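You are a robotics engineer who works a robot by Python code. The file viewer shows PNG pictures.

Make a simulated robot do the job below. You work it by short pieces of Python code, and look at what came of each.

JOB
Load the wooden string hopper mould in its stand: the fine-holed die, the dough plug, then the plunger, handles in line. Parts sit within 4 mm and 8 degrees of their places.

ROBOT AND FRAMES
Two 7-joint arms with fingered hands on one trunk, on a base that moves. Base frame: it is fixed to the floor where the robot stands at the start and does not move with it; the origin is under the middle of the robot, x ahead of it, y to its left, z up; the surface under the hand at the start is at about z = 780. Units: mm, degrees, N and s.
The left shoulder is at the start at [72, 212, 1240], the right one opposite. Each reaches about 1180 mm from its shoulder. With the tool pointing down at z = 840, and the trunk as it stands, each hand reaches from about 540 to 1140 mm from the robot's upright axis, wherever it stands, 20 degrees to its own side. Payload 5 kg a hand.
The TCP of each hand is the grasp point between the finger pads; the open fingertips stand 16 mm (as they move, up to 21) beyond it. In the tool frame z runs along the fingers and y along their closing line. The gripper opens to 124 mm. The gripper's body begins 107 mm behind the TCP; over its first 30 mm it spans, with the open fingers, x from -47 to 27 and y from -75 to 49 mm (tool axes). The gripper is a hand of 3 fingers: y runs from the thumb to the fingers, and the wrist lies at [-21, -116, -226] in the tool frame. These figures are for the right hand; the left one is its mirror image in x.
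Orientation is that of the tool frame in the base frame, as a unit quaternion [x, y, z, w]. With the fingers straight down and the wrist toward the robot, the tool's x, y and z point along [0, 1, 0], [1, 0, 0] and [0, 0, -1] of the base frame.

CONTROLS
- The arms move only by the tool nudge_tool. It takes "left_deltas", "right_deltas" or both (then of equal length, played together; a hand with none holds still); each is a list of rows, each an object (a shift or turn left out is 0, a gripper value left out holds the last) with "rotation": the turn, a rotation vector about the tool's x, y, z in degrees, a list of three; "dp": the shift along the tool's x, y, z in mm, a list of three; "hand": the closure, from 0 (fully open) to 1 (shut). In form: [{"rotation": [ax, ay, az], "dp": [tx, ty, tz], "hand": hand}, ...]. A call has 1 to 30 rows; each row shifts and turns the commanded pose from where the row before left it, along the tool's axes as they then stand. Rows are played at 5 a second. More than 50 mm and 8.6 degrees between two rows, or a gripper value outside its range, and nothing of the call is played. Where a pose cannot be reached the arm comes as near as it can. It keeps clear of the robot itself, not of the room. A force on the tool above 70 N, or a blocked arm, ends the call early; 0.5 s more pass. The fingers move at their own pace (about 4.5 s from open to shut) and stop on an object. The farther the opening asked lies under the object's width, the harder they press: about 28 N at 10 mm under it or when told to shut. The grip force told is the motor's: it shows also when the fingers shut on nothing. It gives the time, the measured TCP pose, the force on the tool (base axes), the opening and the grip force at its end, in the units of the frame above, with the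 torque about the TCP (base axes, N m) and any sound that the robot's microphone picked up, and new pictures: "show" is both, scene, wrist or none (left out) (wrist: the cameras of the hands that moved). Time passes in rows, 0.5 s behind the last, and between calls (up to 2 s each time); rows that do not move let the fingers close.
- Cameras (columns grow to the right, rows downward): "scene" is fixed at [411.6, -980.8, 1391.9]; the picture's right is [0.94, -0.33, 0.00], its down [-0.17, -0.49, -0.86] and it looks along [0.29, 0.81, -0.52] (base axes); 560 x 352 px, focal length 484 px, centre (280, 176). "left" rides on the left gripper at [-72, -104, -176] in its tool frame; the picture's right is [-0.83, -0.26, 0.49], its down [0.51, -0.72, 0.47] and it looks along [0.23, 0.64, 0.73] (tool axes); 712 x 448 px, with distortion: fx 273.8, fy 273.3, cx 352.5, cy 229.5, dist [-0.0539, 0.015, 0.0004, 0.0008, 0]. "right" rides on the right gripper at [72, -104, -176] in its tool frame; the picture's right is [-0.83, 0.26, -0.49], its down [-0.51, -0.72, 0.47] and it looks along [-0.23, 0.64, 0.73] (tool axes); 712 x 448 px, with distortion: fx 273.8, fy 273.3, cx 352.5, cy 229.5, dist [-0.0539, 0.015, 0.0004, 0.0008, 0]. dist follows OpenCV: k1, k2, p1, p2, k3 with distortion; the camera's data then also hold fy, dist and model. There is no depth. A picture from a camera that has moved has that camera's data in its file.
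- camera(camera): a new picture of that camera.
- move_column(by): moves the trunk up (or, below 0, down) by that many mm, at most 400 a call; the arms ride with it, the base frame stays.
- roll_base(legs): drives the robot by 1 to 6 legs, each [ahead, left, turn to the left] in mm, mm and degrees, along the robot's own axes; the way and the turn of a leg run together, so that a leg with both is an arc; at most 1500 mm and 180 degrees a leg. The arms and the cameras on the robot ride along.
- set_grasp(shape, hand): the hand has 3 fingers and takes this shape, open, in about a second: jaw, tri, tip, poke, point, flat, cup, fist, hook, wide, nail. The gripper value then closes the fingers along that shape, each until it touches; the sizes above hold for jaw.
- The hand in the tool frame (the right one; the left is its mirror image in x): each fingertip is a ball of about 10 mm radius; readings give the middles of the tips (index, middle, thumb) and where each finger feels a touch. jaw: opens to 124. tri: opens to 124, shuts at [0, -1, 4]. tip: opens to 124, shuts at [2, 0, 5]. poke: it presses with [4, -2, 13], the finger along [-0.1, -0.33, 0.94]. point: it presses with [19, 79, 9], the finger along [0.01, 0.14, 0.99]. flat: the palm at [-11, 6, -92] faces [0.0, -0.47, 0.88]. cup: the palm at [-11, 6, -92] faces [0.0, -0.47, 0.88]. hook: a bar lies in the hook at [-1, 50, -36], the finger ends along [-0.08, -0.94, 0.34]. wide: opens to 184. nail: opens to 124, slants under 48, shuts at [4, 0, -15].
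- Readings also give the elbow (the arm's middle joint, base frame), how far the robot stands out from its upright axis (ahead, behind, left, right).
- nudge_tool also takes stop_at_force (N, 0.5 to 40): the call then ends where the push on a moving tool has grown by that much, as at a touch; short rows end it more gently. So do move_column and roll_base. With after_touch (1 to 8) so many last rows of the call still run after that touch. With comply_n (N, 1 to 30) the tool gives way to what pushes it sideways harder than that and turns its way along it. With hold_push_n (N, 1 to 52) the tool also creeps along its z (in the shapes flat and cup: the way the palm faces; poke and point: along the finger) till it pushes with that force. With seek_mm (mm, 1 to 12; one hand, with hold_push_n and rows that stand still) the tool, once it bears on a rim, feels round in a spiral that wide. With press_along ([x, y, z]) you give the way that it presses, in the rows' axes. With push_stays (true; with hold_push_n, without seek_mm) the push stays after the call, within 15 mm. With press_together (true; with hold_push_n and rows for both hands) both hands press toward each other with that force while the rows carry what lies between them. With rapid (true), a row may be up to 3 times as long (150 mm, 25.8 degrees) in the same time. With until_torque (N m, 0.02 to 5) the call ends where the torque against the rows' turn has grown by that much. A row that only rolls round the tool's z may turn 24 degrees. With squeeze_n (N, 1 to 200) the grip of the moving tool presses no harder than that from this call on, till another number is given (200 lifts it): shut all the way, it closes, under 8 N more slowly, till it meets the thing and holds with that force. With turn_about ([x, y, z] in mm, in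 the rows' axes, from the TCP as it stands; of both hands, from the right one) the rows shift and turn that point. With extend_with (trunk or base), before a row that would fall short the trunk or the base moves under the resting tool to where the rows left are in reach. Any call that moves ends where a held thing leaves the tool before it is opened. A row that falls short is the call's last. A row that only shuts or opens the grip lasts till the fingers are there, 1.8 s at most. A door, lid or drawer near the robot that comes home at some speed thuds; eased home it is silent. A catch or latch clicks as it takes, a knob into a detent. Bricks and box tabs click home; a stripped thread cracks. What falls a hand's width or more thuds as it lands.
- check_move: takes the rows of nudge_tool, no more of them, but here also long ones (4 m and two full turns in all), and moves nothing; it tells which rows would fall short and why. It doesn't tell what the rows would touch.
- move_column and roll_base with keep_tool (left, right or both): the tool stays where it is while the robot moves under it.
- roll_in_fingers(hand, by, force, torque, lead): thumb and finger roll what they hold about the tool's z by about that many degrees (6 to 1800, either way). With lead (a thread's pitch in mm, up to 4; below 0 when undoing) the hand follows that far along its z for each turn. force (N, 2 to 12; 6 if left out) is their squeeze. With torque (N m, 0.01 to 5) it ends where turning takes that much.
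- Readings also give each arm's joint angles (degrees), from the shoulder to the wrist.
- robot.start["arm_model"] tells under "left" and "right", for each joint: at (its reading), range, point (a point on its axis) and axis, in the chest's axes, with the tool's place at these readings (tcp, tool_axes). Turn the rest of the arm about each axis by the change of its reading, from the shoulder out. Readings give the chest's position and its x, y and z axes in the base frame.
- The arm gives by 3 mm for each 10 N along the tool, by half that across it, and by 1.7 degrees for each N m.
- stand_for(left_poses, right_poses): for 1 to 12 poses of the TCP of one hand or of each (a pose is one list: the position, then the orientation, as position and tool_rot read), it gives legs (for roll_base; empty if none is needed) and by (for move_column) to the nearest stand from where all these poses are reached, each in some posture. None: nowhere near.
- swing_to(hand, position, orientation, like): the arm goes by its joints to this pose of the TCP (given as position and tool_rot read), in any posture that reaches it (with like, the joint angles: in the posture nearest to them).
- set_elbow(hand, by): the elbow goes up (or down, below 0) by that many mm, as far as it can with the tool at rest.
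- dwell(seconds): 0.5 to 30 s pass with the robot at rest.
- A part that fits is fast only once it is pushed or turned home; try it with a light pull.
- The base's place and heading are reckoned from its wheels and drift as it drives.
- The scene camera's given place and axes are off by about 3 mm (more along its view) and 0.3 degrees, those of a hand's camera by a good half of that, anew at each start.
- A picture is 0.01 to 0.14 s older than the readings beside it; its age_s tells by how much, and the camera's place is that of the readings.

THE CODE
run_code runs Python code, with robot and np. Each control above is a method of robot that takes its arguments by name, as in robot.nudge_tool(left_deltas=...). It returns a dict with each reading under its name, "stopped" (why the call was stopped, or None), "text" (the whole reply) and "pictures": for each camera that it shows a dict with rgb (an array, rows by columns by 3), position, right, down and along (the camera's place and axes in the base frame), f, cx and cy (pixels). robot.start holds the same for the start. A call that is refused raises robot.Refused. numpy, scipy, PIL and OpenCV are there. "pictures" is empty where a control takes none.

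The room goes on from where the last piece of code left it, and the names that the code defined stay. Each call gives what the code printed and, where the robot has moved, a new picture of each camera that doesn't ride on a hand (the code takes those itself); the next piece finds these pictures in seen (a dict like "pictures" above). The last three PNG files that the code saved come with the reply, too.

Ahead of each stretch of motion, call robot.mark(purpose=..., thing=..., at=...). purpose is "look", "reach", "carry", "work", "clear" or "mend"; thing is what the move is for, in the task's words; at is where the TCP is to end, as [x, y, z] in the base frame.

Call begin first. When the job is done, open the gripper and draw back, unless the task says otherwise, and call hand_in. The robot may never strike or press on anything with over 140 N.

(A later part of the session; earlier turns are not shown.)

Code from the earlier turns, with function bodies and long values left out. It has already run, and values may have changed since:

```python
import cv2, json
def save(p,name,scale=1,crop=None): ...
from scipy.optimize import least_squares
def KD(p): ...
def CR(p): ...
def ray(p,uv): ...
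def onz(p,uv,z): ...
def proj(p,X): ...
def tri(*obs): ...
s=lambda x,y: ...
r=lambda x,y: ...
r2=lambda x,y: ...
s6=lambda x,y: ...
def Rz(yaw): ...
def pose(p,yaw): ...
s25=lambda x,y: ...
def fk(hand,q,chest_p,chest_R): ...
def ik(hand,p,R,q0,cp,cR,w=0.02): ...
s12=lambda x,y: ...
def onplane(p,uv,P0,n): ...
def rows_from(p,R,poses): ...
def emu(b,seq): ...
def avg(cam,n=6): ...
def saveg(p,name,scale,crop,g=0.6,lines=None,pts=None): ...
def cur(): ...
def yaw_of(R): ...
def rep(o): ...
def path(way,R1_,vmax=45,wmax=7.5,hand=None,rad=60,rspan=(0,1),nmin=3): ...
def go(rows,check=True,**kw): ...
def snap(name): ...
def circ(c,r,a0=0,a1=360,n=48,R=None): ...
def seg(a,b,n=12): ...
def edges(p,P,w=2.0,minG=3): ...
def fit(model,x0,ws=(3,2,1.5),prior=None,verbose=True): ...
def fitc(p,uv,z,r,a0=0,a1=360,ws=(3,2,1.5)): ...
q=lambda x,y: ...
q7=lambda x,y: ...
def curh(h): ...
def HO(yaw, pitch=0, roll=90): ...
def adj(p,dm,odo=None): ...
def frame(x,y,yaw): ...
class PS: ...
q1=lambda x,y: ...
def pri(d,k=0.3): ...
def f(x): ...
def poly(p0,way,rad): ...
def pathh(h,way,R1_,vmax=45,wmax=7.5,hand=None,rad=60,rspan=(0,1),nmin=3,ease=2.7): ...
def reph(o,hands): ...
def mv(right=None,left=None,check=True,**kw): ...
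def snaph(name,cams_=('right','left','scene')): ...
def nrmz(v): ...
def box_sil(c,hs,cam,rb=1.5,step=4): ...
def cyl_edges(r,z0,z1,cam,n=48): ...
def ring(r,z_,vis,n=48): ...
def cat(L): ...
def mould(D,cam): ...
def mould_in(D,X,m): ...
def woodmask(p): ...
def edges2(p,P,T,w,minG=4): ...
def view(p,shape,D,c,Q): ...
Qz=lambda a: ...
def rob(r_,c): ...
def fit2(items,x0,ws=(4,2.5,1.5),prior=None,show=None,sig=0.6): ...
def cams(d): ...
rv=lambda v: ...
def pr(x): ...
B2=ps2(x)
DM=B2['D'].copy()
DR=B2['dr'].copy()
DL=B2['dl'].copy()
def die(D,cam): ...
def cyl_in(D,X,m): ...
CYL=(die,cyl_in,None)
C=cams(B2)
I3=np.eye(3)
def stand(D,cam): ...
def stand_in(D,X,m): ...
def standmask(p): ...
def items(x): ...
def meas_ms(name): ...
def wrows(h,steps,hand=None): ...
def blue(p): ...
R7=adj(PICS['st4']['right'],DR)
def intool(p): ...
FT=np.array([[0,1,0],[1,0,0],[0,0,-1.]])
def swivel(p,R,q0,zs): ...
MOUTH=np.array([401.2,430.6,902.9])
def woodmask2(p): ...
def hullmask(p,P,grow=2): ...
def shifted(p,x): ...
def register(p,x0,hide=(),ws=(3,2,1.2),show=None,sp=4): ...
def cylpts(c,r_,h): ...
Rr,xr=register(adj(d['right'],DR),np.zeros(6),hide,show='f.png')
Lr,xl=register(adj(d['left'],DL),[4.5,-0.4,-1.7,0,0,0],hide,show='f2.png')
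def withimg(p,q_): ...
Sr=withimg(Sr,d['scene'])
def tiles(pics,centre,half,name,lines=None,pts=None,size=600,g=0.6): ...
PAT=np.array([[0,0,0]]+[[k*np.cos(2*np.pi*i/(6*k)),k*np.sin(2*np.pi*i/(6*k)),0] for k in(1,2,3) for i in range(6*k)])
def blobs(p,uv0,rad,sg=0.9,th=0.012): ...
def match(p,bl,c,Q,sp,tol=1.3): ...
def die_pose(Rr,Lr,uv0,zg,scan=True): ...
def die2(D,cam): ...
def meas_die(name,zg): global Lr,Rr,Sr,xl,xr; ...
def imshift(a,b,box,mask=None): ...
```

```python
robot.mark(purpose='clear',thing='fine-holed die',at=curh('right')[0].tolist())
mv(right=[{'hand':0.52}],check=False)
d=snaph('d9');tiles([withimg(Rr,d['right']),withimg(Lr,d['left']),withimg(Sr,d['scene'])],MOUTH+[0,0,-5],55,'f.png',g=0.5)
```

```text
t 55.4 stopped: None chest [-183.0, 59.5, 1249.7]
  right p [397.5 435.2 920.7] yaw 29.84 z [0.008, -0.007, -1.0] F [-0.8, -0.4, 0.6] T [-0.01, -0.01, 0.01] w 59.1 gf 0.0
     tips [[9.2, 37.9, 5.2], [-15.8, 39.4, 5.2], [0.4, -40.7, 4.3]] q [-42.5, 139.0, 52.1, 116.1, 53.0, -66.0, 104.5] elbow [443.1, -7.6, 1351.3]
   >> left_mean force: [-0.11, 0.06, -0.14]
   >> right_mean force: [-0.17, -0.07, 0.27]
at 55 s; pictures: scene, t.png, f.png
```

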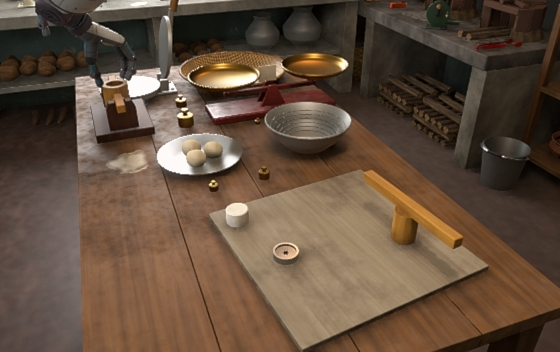

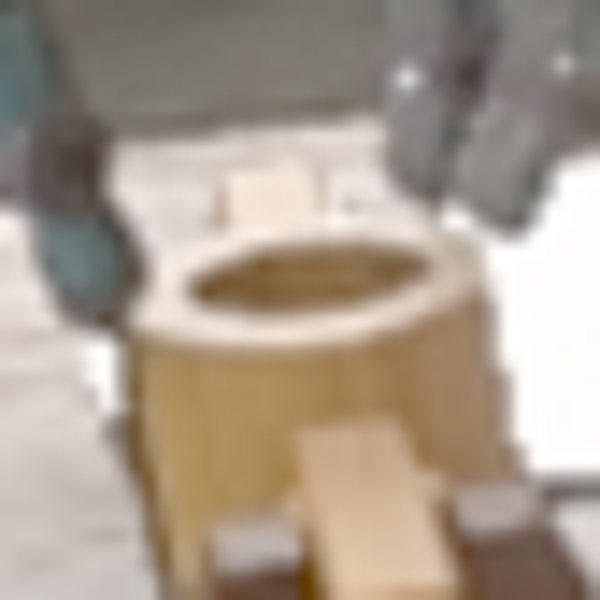

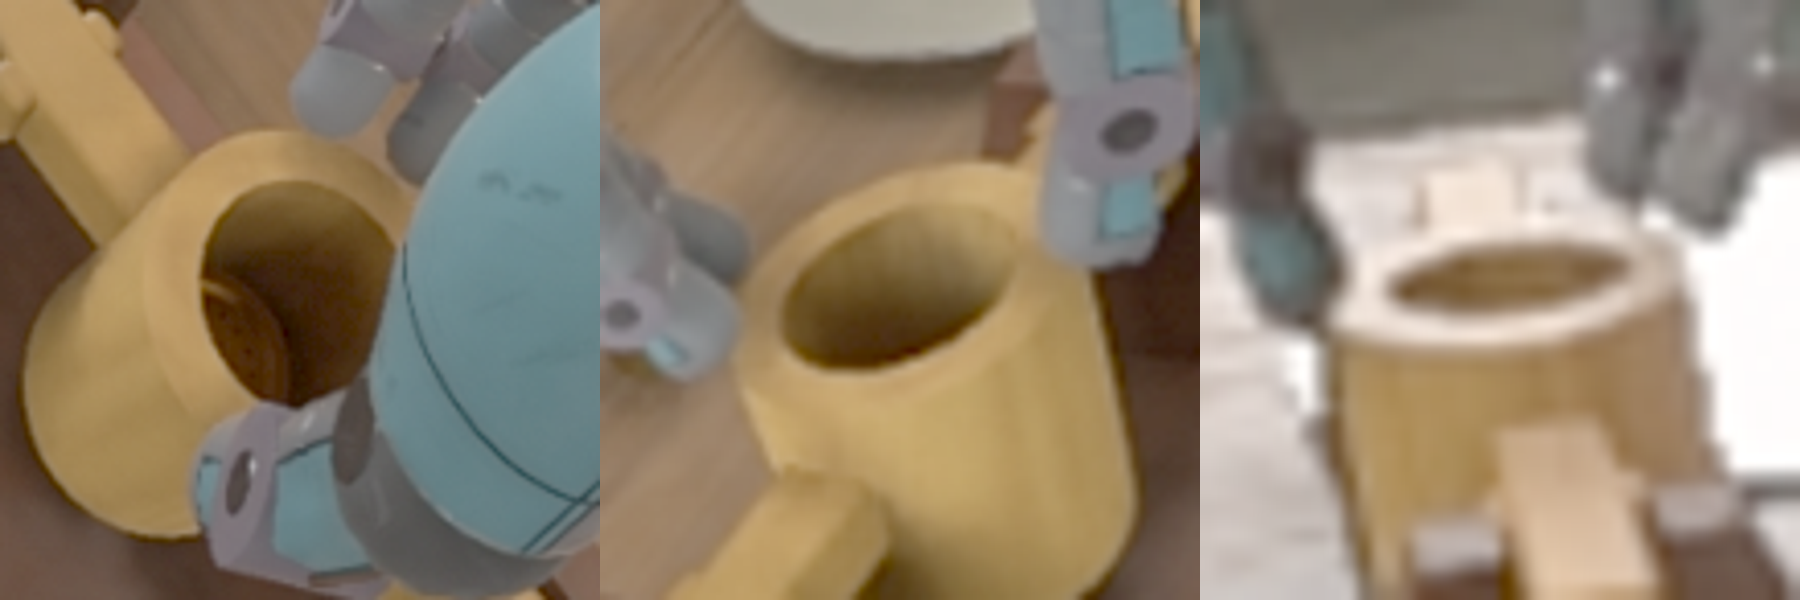

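```python
p0,Q0=curh('right')
robot.mark(purpose='clear',thing='fine-holed die',at=[440,405,995])
mv(right=pathh('right',[p0+[0,0,45],[440,405,995]],Rz(28),vmax=35,rad=30,hand=0.5))
d=snaph('d10');Rr,xr=register(adj(d['right'],DR),[2,-2,-1.5,0,0,0])
# ledge height from the early picture of the empty mould
m1=np.r_[B2['m1'][:2],B2['zm']+DM[2]]
saveg(C['R2'],'r0.png',14,(285,282,345,345),0.5,lines=[circ(m1-[0,0,71],DM[0])])
tiles([Rr],MOUTH-[0,0,20],36,'f.png',g=0.4,size=900)
tiles([Rr],MOUTH-[0,0,20],36,'f2.png',[circ(MOUTH-[0,0,57],24)],g=0.4,size=900)
import os;os.remove('/tmp/t.png')
```

```text
t 57.3 stopped: None chest [-183.2, 59.6, 1250.0]
  right p [441.6 403.2 993.7] yaw 28.15 z [-0.003, 0.002, -1.0] F [-0.7, 0.2, -0.2] T [-0.03, 0.0, 0.0] w 60.7 gf 0.0
     tips [[9.3, 39.9, 4.5], [-15.8, 39.4, 5.2], [0.4, -40.7, 4.3]] q [-35.3, 132.1, 52.6, 116.8, 59.9, -66.3, 96.0] elbow [442.0, -72.9, 1379.2]
   med px 0.11 n [169]
   reg [ 1.55 -1.56 -2.22  0.03 -0.09  0.01] [0.15 0.09 0.42 0.14 0.15 0.07]
at 57 s; pictures: scene, r0.png, f.png, f2.png
```

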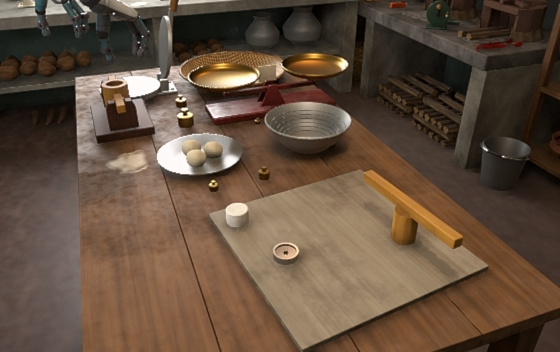

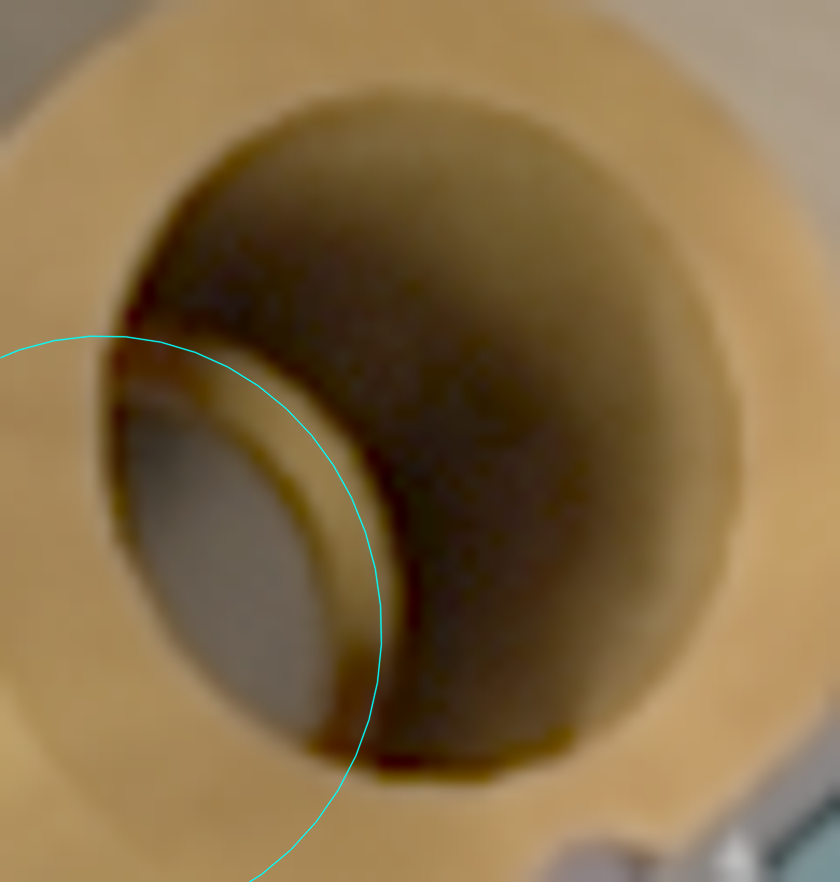

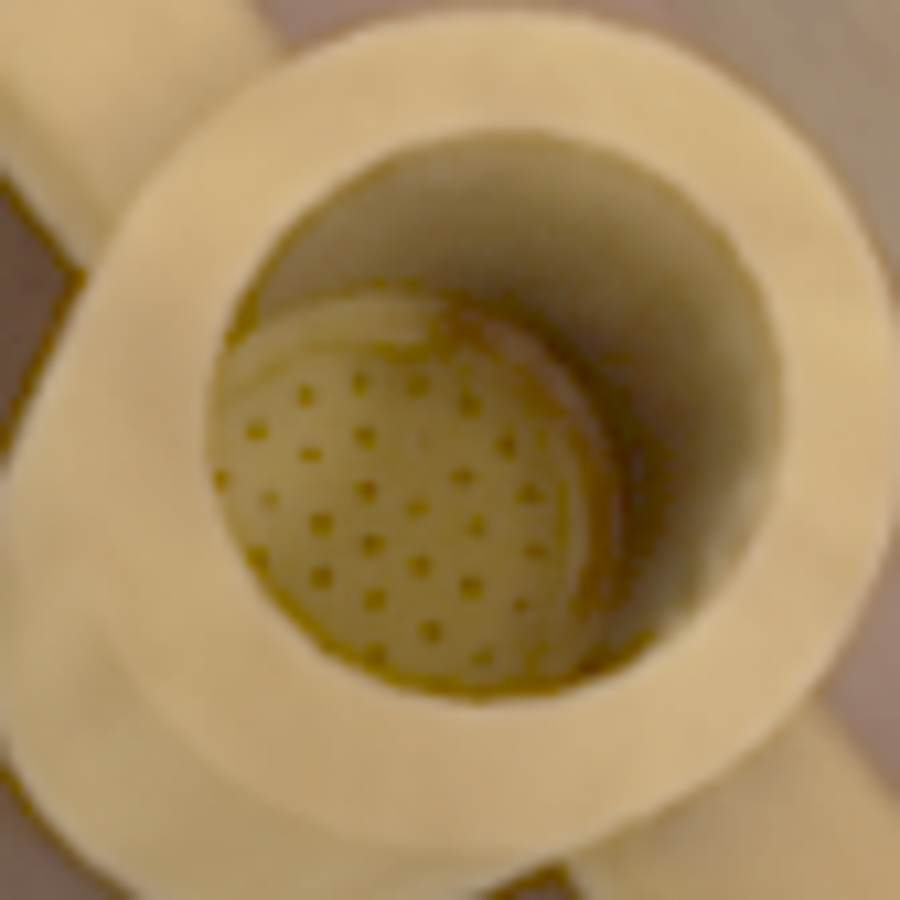

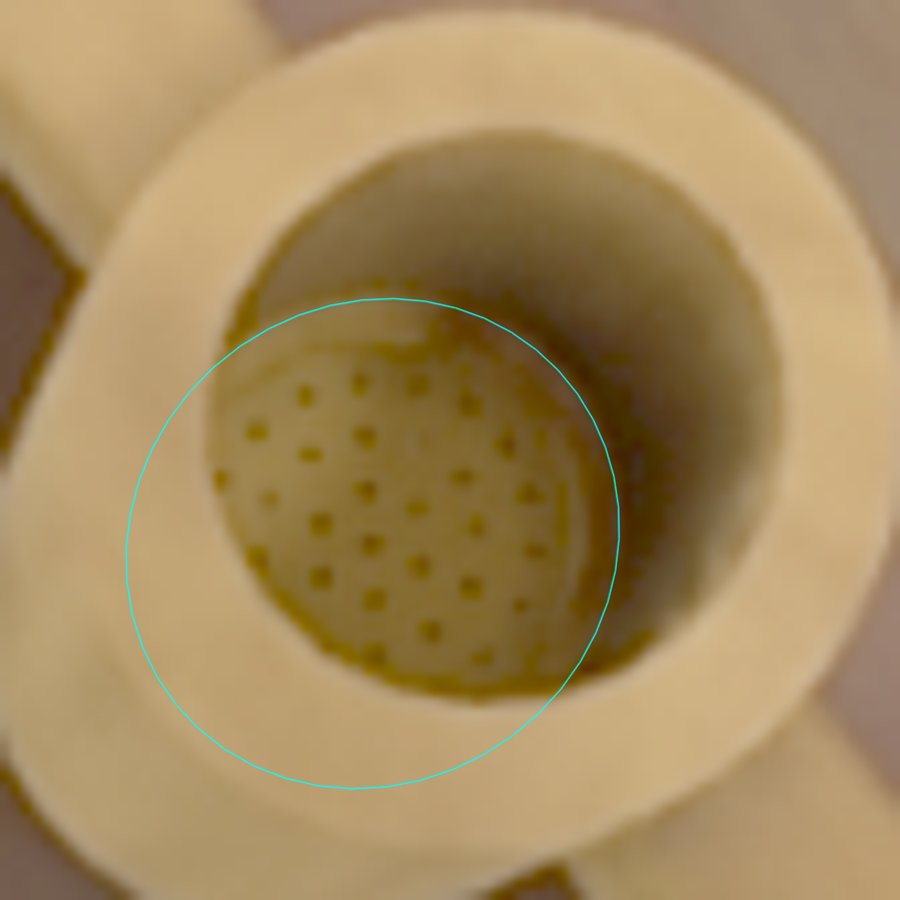

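```python
uv0=proj(Rr,MOUTH-[0,0,57])[0];a,ok,uv=match(Rr,blobs(Rr,uv0,17,0.8),MOUTH-[0,0,57],I3,5.49)
r_=least_squares(lambda x:np.r_[(proj(Rr,PAT[ok]*5.49@(rv([x[3],x[4],0])@Qz(x[5])).T+x[:3]+MOUTH)-uv).ravel(),x[:2]*0.4],[0,0,-57,0,0,a],loss='cauchy',f_scale=0.3);print('die plate',ok.sum(),r_.x)
xl_=fit(lambda x:[(C['R2'],circ(m1-[0,0,x[0]],DM[0],-55,5,20))],[66],(2,1));print('ledge depth',xl_)
if abs(r_.x[2]-8.7+xl_[0])<3 and np.hypot(*r_.x[3:5])<5:
    T=np.array([603.1,-174.1,880])-Rz(10)@np.array([-3.6,0,0])
    robot.mark(purpose='reach',thing='dough plug',at=T.tolist())
    mv(right=pathh('right',[T+[0,0,85],T],Rz(10),vmax=47,rad=80,hand=0.47,ease=3.2)+[{}])
    d=snaph('p1',('right','scene'));Rp=adj(d['right'],DR)
    PB=[C['S'],C['R0'],Rp]
    xp=fit2(lambda x:[(adj(p,np.r_[0,0,0,x[5+2*i:7+2*i],0]),CYL,[x[3],x[4],0],x[:3],I3) for i,p in enumerate(PB)],[603.1,-174.1,822.8,22.7,31]+[0]*6,(3,2,1.2),prior=lambda x:np.r_[(x[2]-x[4]-792)/1,x[5:]/0.15],show='f.png');print('plug',xp)
    print(fit2(lambda x:[(Rp,CYL,[xp[3],xp[4],0],np.r_[x,xp[2]],I3)],xp[:2],(2,1.2)));save(d['right'],'r.png',2)
```

```text
die plate 17 [ -0.15  -0.09 -59.61  -4.1   -0.05   1.01]
   fit [67.47] med px 0.09 n 20
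ledge depth [67.47]
t 61.1 stopped: None chest [-182.6, 60.1, 1247.9]
  right p [ 600.2 -169.3  877.5] yaw 9.98 z [-0.002, 0.001, -1.0] F [-0.4, 0.1, 0.7] T [-0.03, 0.0, -0.01] w 64.1 gf 0.1
     tips [[8.8, 41.7, 5.1], [-16.3, 41.8, 5.1], [0.3, -43.0, 4.4]] q [-24.9, 53.5, 54.8, 117.1, 48.5, -66.0, 36.4] elbow [145.3, -487.4, 1064.0]
   med px 0.16 n [65, 65, 56]
plug [ 603.95 -174.18  821.36   22.86   29.36   -0.05    0.04    0.05    0.06
   -0.02   -0.04]
   med px 0.11 n [55]
[ 604.17 -174.28]
at 61 s; pictures: scene, f.png, r.png
```

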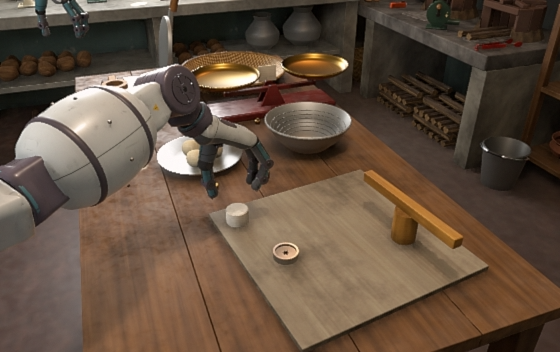

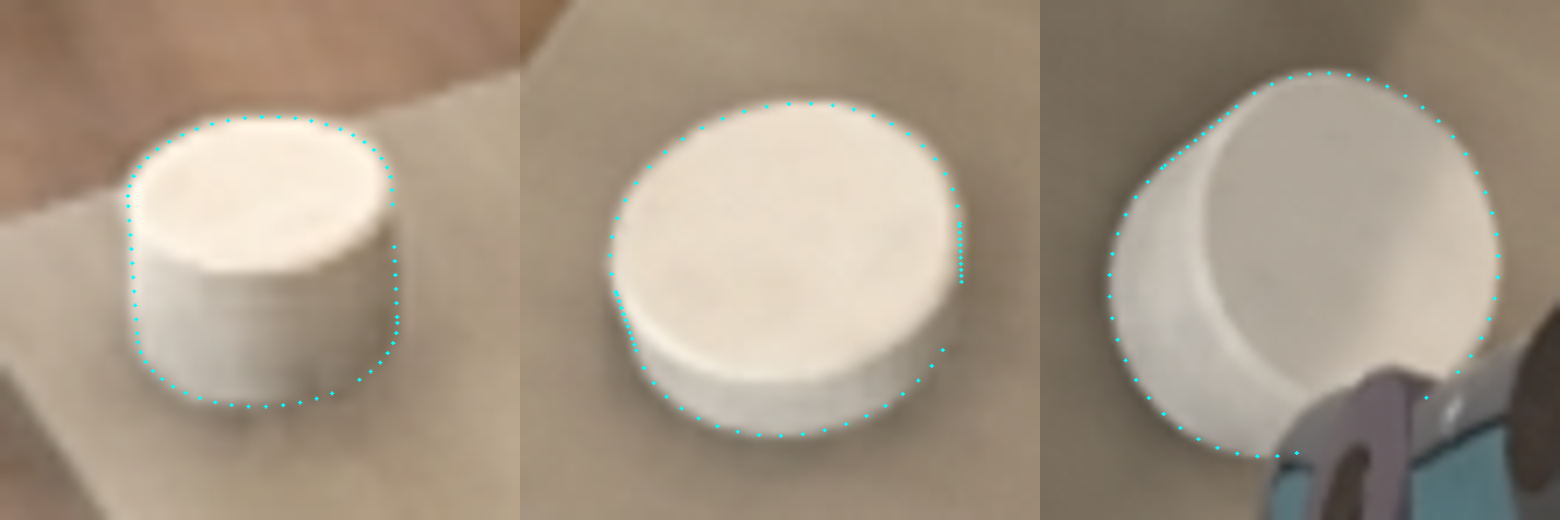

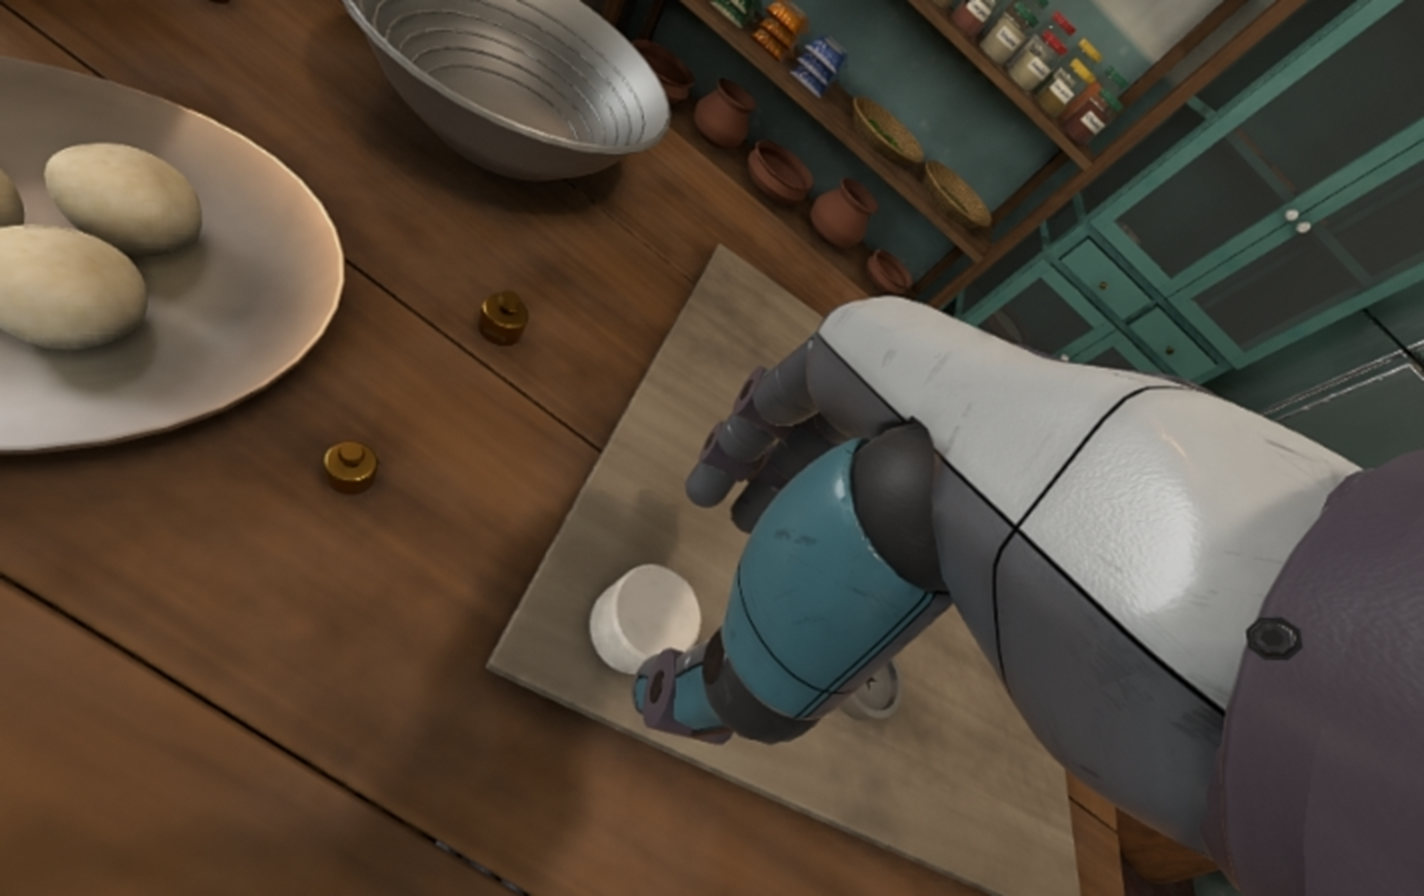

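```python
x=r_.x.copy();bl=blobs(Rr,uv0,19,0.8,0.008)
for it in range(3):
    u=proj(Rr,PAT*5.49@(rv([x[3],x[4],0])@Qz(x[5])).T+x[:3]+MOUTH);D_=np.linalg.norm(u[:,None]-bl[None],axis=2)
    inside=np.array([np.linalg.norm(onz(Rr,v,MOUTH[2])-MOUTH)<22 for v in u]);ok=(D_.min(1)<1.2)&inside;uv=bl[D_.argmin(1)[ok]]
    r3=least_squares(lambda x:np.r_[(proj(Rr,PAT[ok]*5.49@(rv([x[3],x[4],0])@Qz(x[5])).T+x[:3]+MOUTH)-uv).ravel(),x[:2]*0.4],x,loss='cauchy',f_scale=0.3);x=r3.x
print('die',ok.sum(),x,np.sqrt(np.diag(np.linalg.inv(r3.jac.T@r3.jac)))*0.2)
T=np.array([603.9,-174.3,819.5])-Rz(10)@np.array([-3.6,0,0])
robot.mark(purpose='reach',thing='dough plug',at=T.tolist())
mv(right=pathh('right',[T+[-0.8,0.3,-0.8]],Rz(10),vmax=22,hand=0.55))
d=snaph('p2',('right','scene'));Tp=intool(d['right']);DP=[22.86,29.4,0]
def whitemask(p):
    hsv=cv2.cvtColor(p['rgb'],cv2.COLOR_RGB2HSV);m=(hsv[...,0]>5)&(hsv[...,0]<35)&(hsv[...,1]<85)&(hsv[...,2]>75)
    return cv2.dilate(cv2.erode(m.astype(np.uint8),np.ones((3,3))),np.ones((7,7)))>0
PLUG=(die,cyl_in,whitemask)
print(fit2(lambda x:[(Tp,PLUG,DP,x,FT)],[-3.6,0,-2],(3,2,1.2),prior=lambda x:[(x[2]+2)/1.0]))
saveg(d['right'],'r.png',6,(270,220,420,380),0.7);saveg(d['scene'],'s.png',11,(200,170,280,240),0.7)
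```

```text
die 25 [ -0.25  -0.03 -60.91  -0.47  -0.33  -0.14] [0.37 0.1  1.52 2.21 1.98 0.49]
t 62.4 stopped: None chest [-183.0, 59.4, 1249.3]
  right p [ 602.7 -169.6  819.9] yaw 9.98 z [-0.002, 0.001, -1.0] F [0.5, -0.5, -0.6] T [0.03, 0.02, 0.01] w 55.5 gf 0.0
     tips [[8.5, 37.0, 5.2], [-14.9, 38.0, 5.0], [0.2, -38.5, 4.0]] q [-23.6, 52.8, 47.5, 114.0, 44.3, -60.2, 37.7] elbow [141.3, -485.8, 1053.3]
   med px 0.10 n [36]
[-5.08  0.82 -1.86]
at 62 s; pictures: scene, r.png, s.png
```

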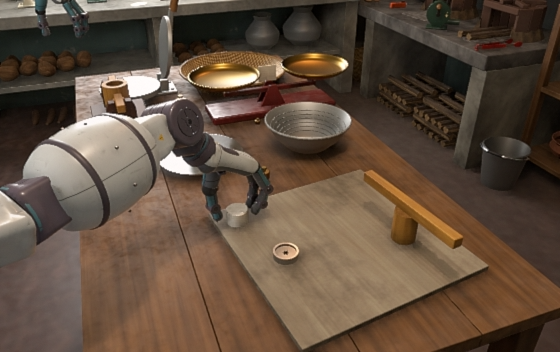

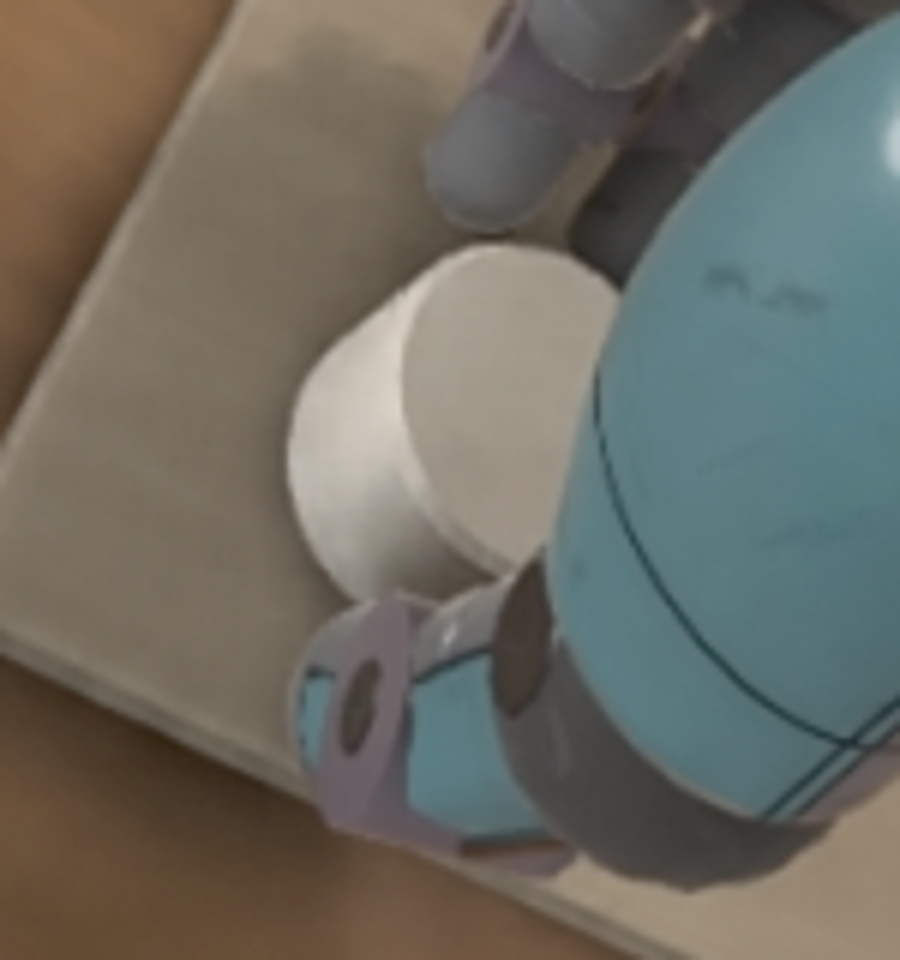

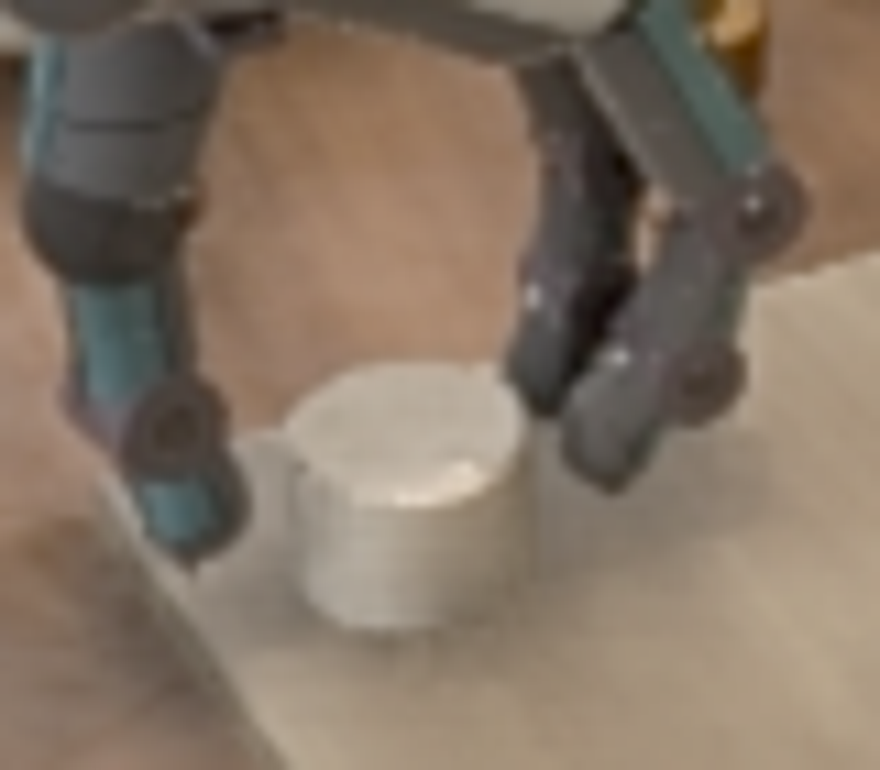

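```python
o=mv(right=[{'dp':[-1.2,0.7,0],'hand':0.8},{'hand':0.85}],check=False,squeeze_n=8)
if 36<o['right_grip_width']<47 and o['right_grip_force']>5:
    T=np.array([397.3,435.0,941.]);p0,_=curh('right')
    rows=pathh('right',[p0+[0,0,165],T+[0,0,65],T],Rz(30),vmax=45,rad=90,rspan=(0.1,0.9),ease=3.7)+[{},{}];print(len(rows))
    robot.mark(purpose='carry',thing='dough plug',at=T.tolist())
    mv(right=rows)
    def meas_plug(name):
        global Rr,Lr,Sr,xr,xl
        d=snaph(name);pR,QR=curh('right');c=pR+QR@[-3.6,0,-2]+[2,-1.8,-1.7];hide=[cylpts(c,24,31)]
        Rr,xr=register(adj(d['right'],DR),[2,-1.8,-1.7,0,0,0],hide);Lr,xl=register(adj(d['left'],DL),xl,hide);Sr=withimg(Sr,d['scene'])
        def inside(D,X,m): return cyl_in(D,X,m)|((X[...,2]+c[2]<MOUTH[2]+0.5)&(np.hypot(X[...,0],X[...,1])<36))
        x=fit2(lambda x:[(p,(die,inside,whitemask),DP,MOUTH+x[:3],rv([x[3],x[4],0])) for p in(Rr,Lr,Sr)],[*(c-MOUTH),0,0],(2.5,1.5,1),prior=lambda x:x[3:]/2,show='f2.png')
        print('plug top - mouth',x,fit2.sd,'bottom',x[:3]-rv([x[3],x[4],0])[:,2]*DP[1])
        tiles([Rr,Lr,Sr],MOUTH+[0,0,14],48,'f.png');os.remove('/tmp/t.png');return x
    x=meas_plug('p3')
```

```text
t 63.6 stopped: None chest [-183.0, 59.5, 1249.3]
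  right p [ 604.  -171.2  821.7] yaw 9.98 z [-0.002, 0.001, -1.0] F [-0.2, 0.0, 0.3] T [0.0, -0.02, -0.02] w 38.1 gf 7.7
     tips [[7.9, 27.0, 4.8], [-16.1, 28.5, 5.1], [0.4, -32.5, 3.6]] q [-23.7, 52.8, 47.8, 113.9, 44.5, -60.2, 37.4] elbow [141.3, -485.8, 1053.3]
   >> right_touch: [[5.5, 21.2, 5.0], [-12.7, 21.7, 5.1], [-0.8, -21.0, 3.4]]
24
t 68.5 stopped: None chest [-183.1, 59.7, 1249.8]
  right p [396.4 437.3 938.9] yaw 29.84 z [-0.0, -0.004, -1.0] F [0.2, 0.3, -0.9] T [0.0, -0.04, 0.01] w 38.6 gf 7.2
     tips [[8.0, 27.3, 5.1], [-16.1, 28.5, 5.1], [-0.7, -31.2, 3.2]] q [-41.5, 138.3, 53.5, 116.6, 54.7, -66.9, 103.2] elbow [447.3, -12.1, 1355.2]
   >> left_mean force: [-0.22, -0.05, 0.06]
   >> right_mean force: [0.12, 0.16, -1.05]
   >> right_touch: [[4.2, 21.5, 5.4], [-13.3, 20.8, 5.5], [-0.9, -23.3, 3.3]]
   med px 0.19 n [87]
   reg [ 1.76 -1.19 -1.47 -0.02 -0.14  0.05] [0.25 0.22 0.38 0.19 0.23 0.11]
   med px 0.10 n [82]
   reg [ 2.62 -1.01 -1.25  0.05 -0.13  0.07] [0.63 0.47 0.8  0.19 0.26 0.18]
   med px 0.18 n [36, 61, 60]
plug top - mouth [-2.3   1.69 36.18  0.98  0.04] [0.34 0.19 0.2  0.58 0.92] bottom [-2.32  2.19  6.79]
at 69 s; pictures: scene, f2.png, f.png
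```

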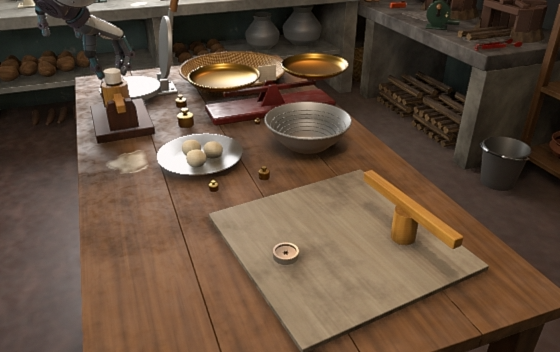

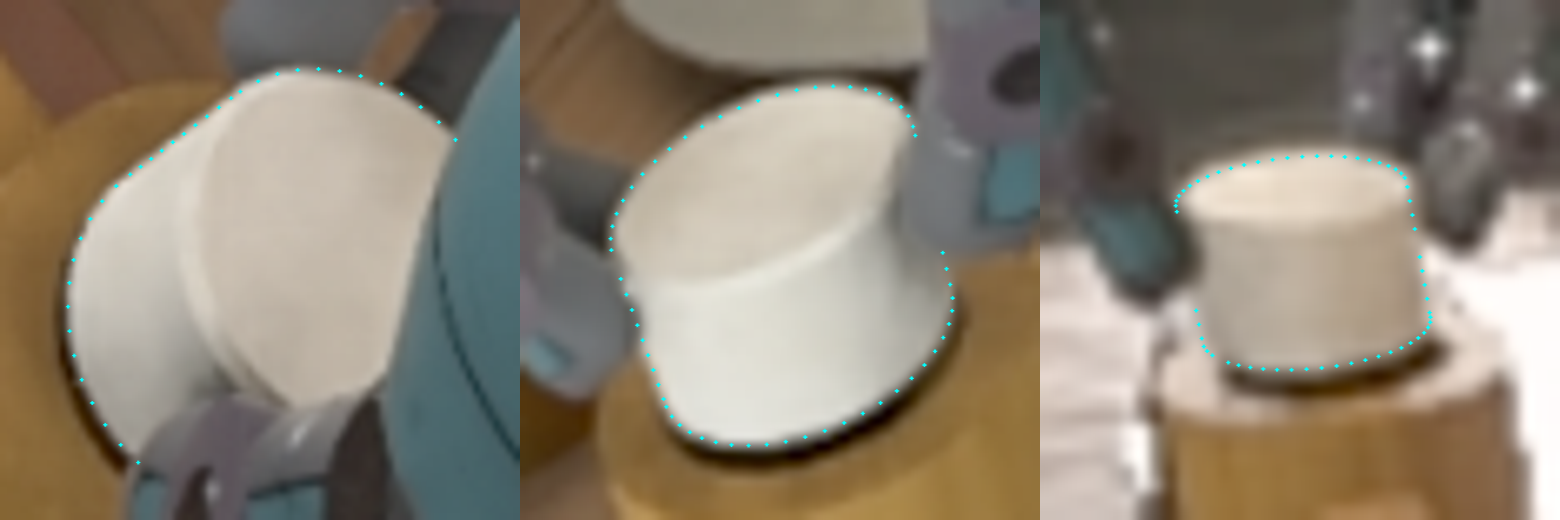

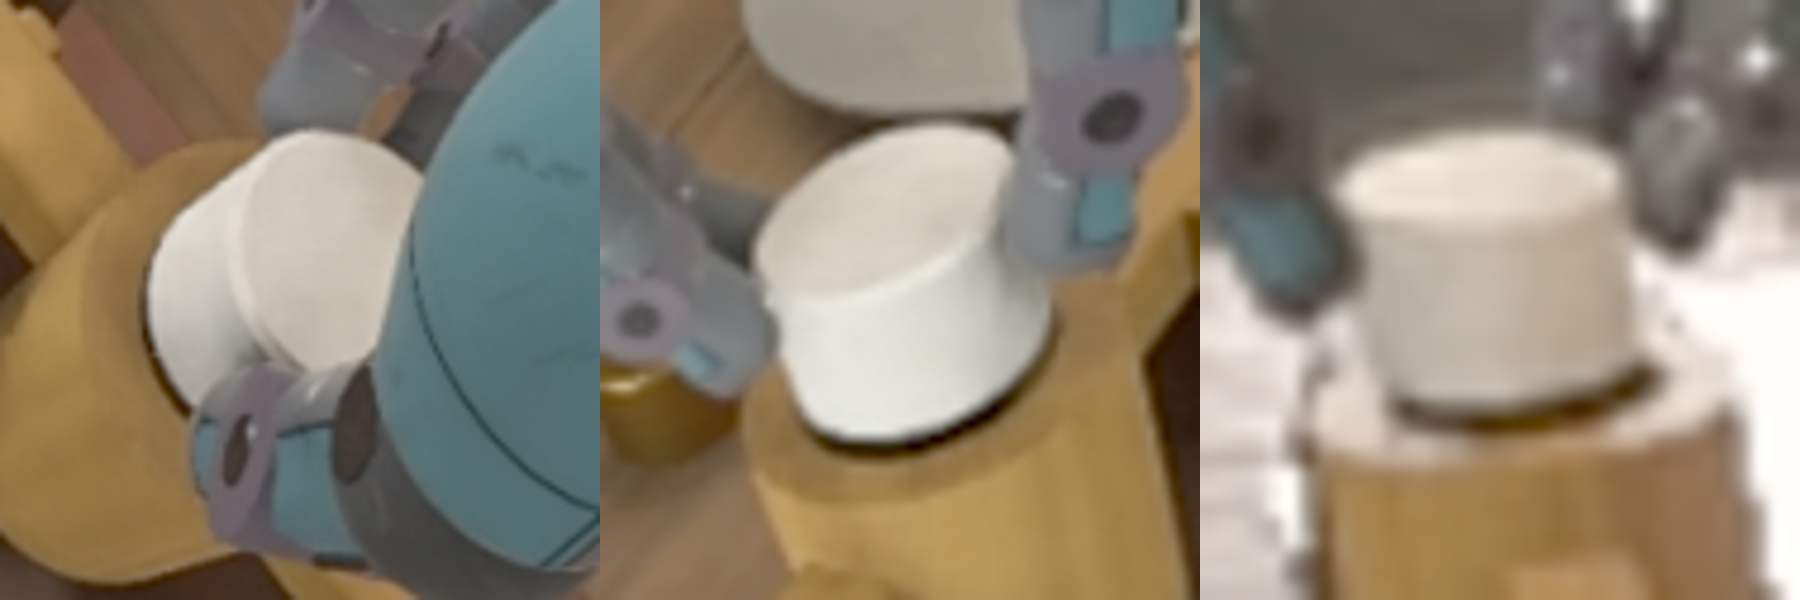

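```python
robot.mark(purpose='carry',thing='dough plug',at=[398.7,435.3,922])
mv(right=wrows('right',[(1.6,-1.4,-1),(0.7,-0.6,-1.5),(0,0,-1.5),(0,0,-2),(0,0,-2.5),(0,0,-3),(0,0,-2.5),(0,0,-2),(0,0,-1)]),stop_at_force=3)
x=meas_plug('p4')
```

```text
t 70.6 stopped: None chest [-182.9, 59.3, 1249.8]
  right p [398.8 434.8 923.4] yaw 29.84 z [-0.0, -0.004, -1.0] F [-0.5, 0.2, -0.6] T [0.0, 0.02, 0.0] w 37.4 gf 7.7
     tips [[8.0, 27.3, 5.1], [-16.1, 28.5, 5.1], [1.4, -31.6, 4.6]] q [-42.7, 138.3, 52.7, 116.3, 52.9, -66.1, 104.1] elbow [446.6, -12.5, 1351.0]
   >> right_touch: [[5.7, 21.4, 4.8], [-13.3, 20.4, 4.9], [-0.9, -23.1, 4.0]]
   med px 0.17 n [86]
   reg [ 1.59 -0.31 -1.52  0.13 -0.14  0.03] [0.23 0.19 0.34 0.16 0.22 0.1 ]
   med px 0.11 n [77]
   reg [ 2.66 -0.7  -1.46  0.03 -0.11  0.04] [0.66 0.5  0.84 0.2  0.27 0.18]
   med px 0.19 n [19, 30, 23]
plug top - mouth [ 0.12 -0.83 18.73  0.88 -0.93] [0.43 0.21 0.35 0.98 1.32] bottom [  0.59  -0.38 -10.66]
at 71 s; pictures: scene, f2.png, f.png
```

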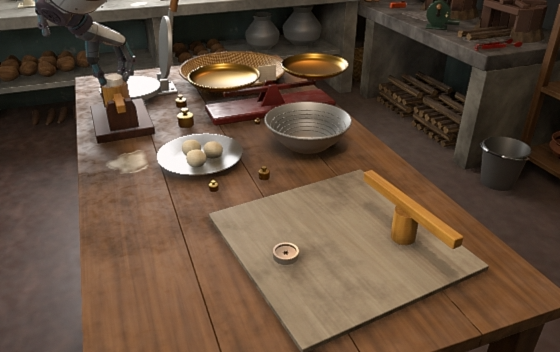

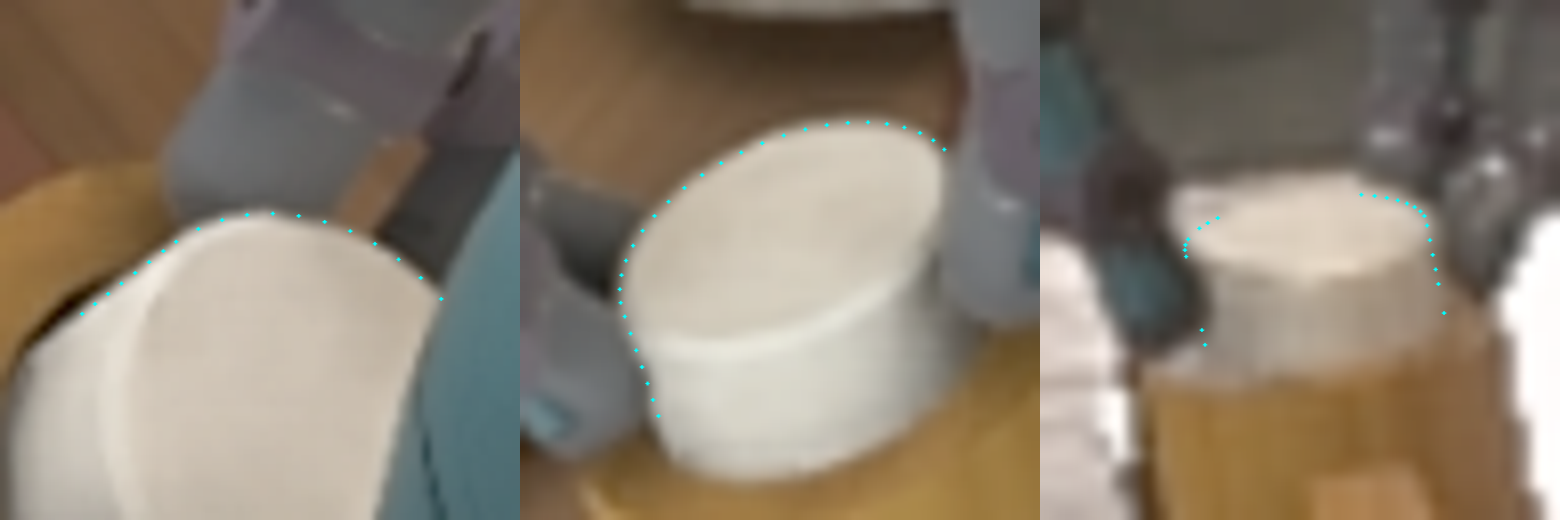

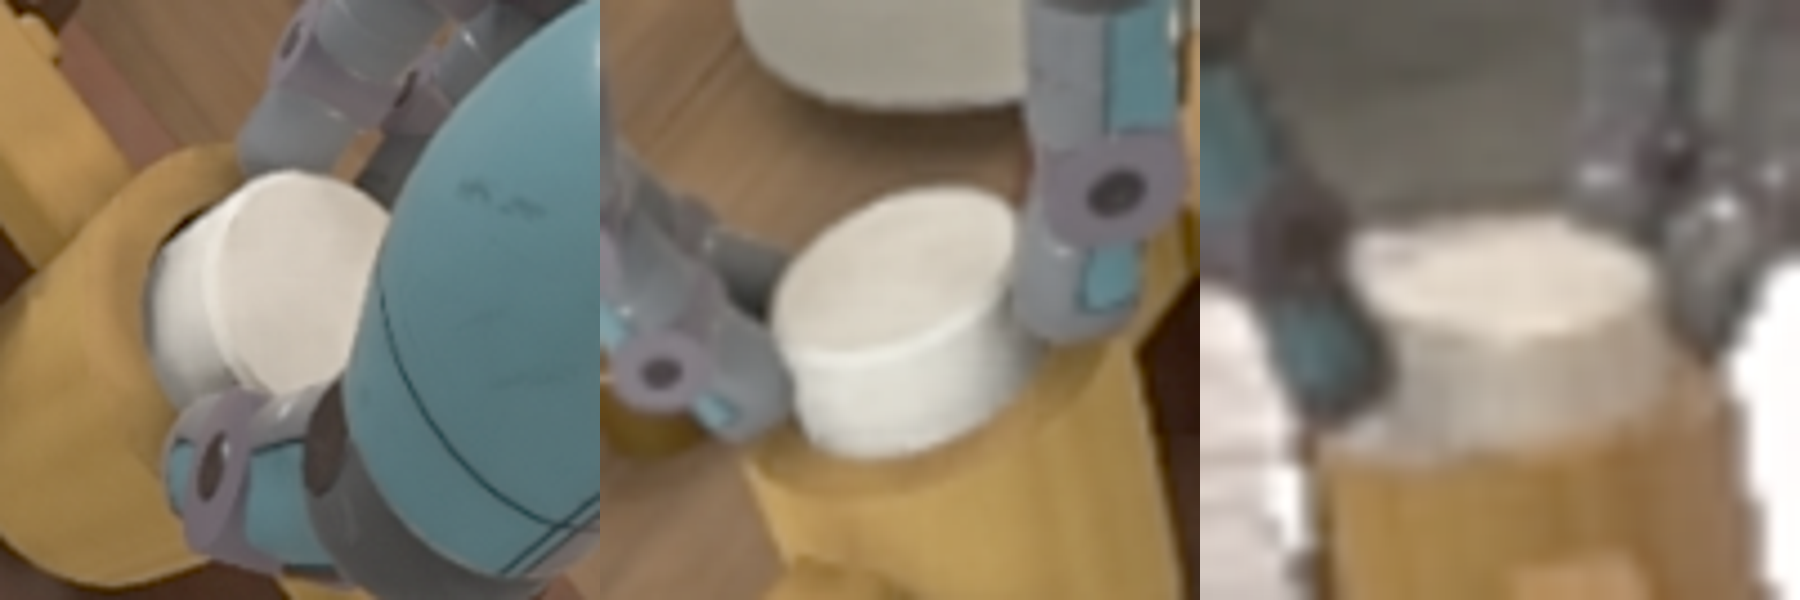

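```python
robot.mark(purpose='clear',thing='dough plug',at=curh('right')[0].tolist())
mv(right=[{'hand':0.56}],check=False)
d=snaph('p5');Rr,xr=register(adj(d['right'],DR),[2,-1.8,-1.7,0,0,0]);Lr,xl=register(adj(d['left'],DL),xl);Sr=withimg(Sr,d['scene'])
tiles([Rr,Lr,Sr],MOUTH+[0,0,-5],48,'f.png',[circ(MOUTH-[0,0,23.5],22.8)]);os.remove('/tmp/t.png')
# plunger frame: origin at the middle of the handle's top, z up, x along the handle
def plunger(D,cam):
    r_,L_,zc,hl,hw,hh=D
    return cat(cyl_edges(r_,-L_,-zc,cam)+box_sil((0,0,-hh/2),(hl,hw,hh/2),cam))
def plunger_in(D,X,m):
    r_,L_,zc,hl,hw,hh=D
    return ((np.hypot(X[...,0],X[...,1])<r_-m)&(X[...,2]<-zc-m)&(X[...,2]>-L_+m))|((abs(X[...,0])<hl-m-1)&(abs(X[...,1])<hw-m-1)&(X[...,2]<-m-1)&(X[...,2]>-hh+m+1))
PLG=(plunger,plunger_in,woodmask)
Sn=withimg(C['S'],d['scene'])
a=onz(Sn,s(712,125),882);b=onz(Sn,s(1076,393),882);print(a,b)
ang=np.degrees(np.arctan2(*(a-b)[1::-1]));PB=[Sn,C['R0'],R7]
for p in PB: woodmask(p)
xq=fit2(lambda x:[(adj(p,np.r_[0,0,0,x[10+2*i:12+2*i],0]),PLG,x[4:10],x[:3],Qz(x[3])) for i,p in enumerate(PB)],[*(a+b)/2,ang,23.5,90,30,127,10.5,20]+[0]*6,(4,2.5,1.5,1.2),prior=lambda x:np.r_[(x[2]-x[5]-792)/1,x[10:]/0.15],show='f2.png');print(xq,fit2.sd)
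```

```text
t 72.1 stopped: None chest [-183.2, 59.9, 1248.7]
  right p [398.8 434.6 923.4] yaw 29.84 z [-0.0, -0.004, -1.0] F [-0.6, 1.3, -0.5] T [0.0, -0.03, 0.0] w 54.6 gf 0.1
     tips [[9.3, 36.1, 5.0], [-16.5, 37.0, 5.1], [-0.5, -37.8, 3.2]] q [-42.7, 138.3, 52.7, 116.3, 52.9, -66.1, 104.1] elbow [446.6, -12.5, 1351.0]
   >> left_mean force: [-0.1, -0.17, 0.13]
   >> right_mean force: [0.2, -0.08, -0.21]
   med px 0.12 n [113]
   reg [ 1.7  -0.17 -1.8   0.14 -0.1   0.03] [0.2  0.13 0.31 0.13 0.17 0.08]
   med px 0.11 n [141]
   reg [ 2.27 -1.17 -0.74 -0.05 -0.12  0.17] [0.5  0.43 0.54 0.16 0.22 0.15]
[ 877.46 -210.44  882.  ] [ 920.28 -458.47  882.  ]
   med px 0.10 n [140, 116, 113]
[ 900.07 -333.73  880.93   99.57   24.08   87.67   23.09  127.49   10.11
   21.72   -0.06    0.     -0.01   -0.04   -0.     -0.03] [0.86 0.71 0.6  0.09 0.15 0.45 1.44 0.35 0.37 0.64 0.04 0.04 0.07 0.06
 0.11 0.11]
at 72 s; pictures: scene, f.png, f2.png
```

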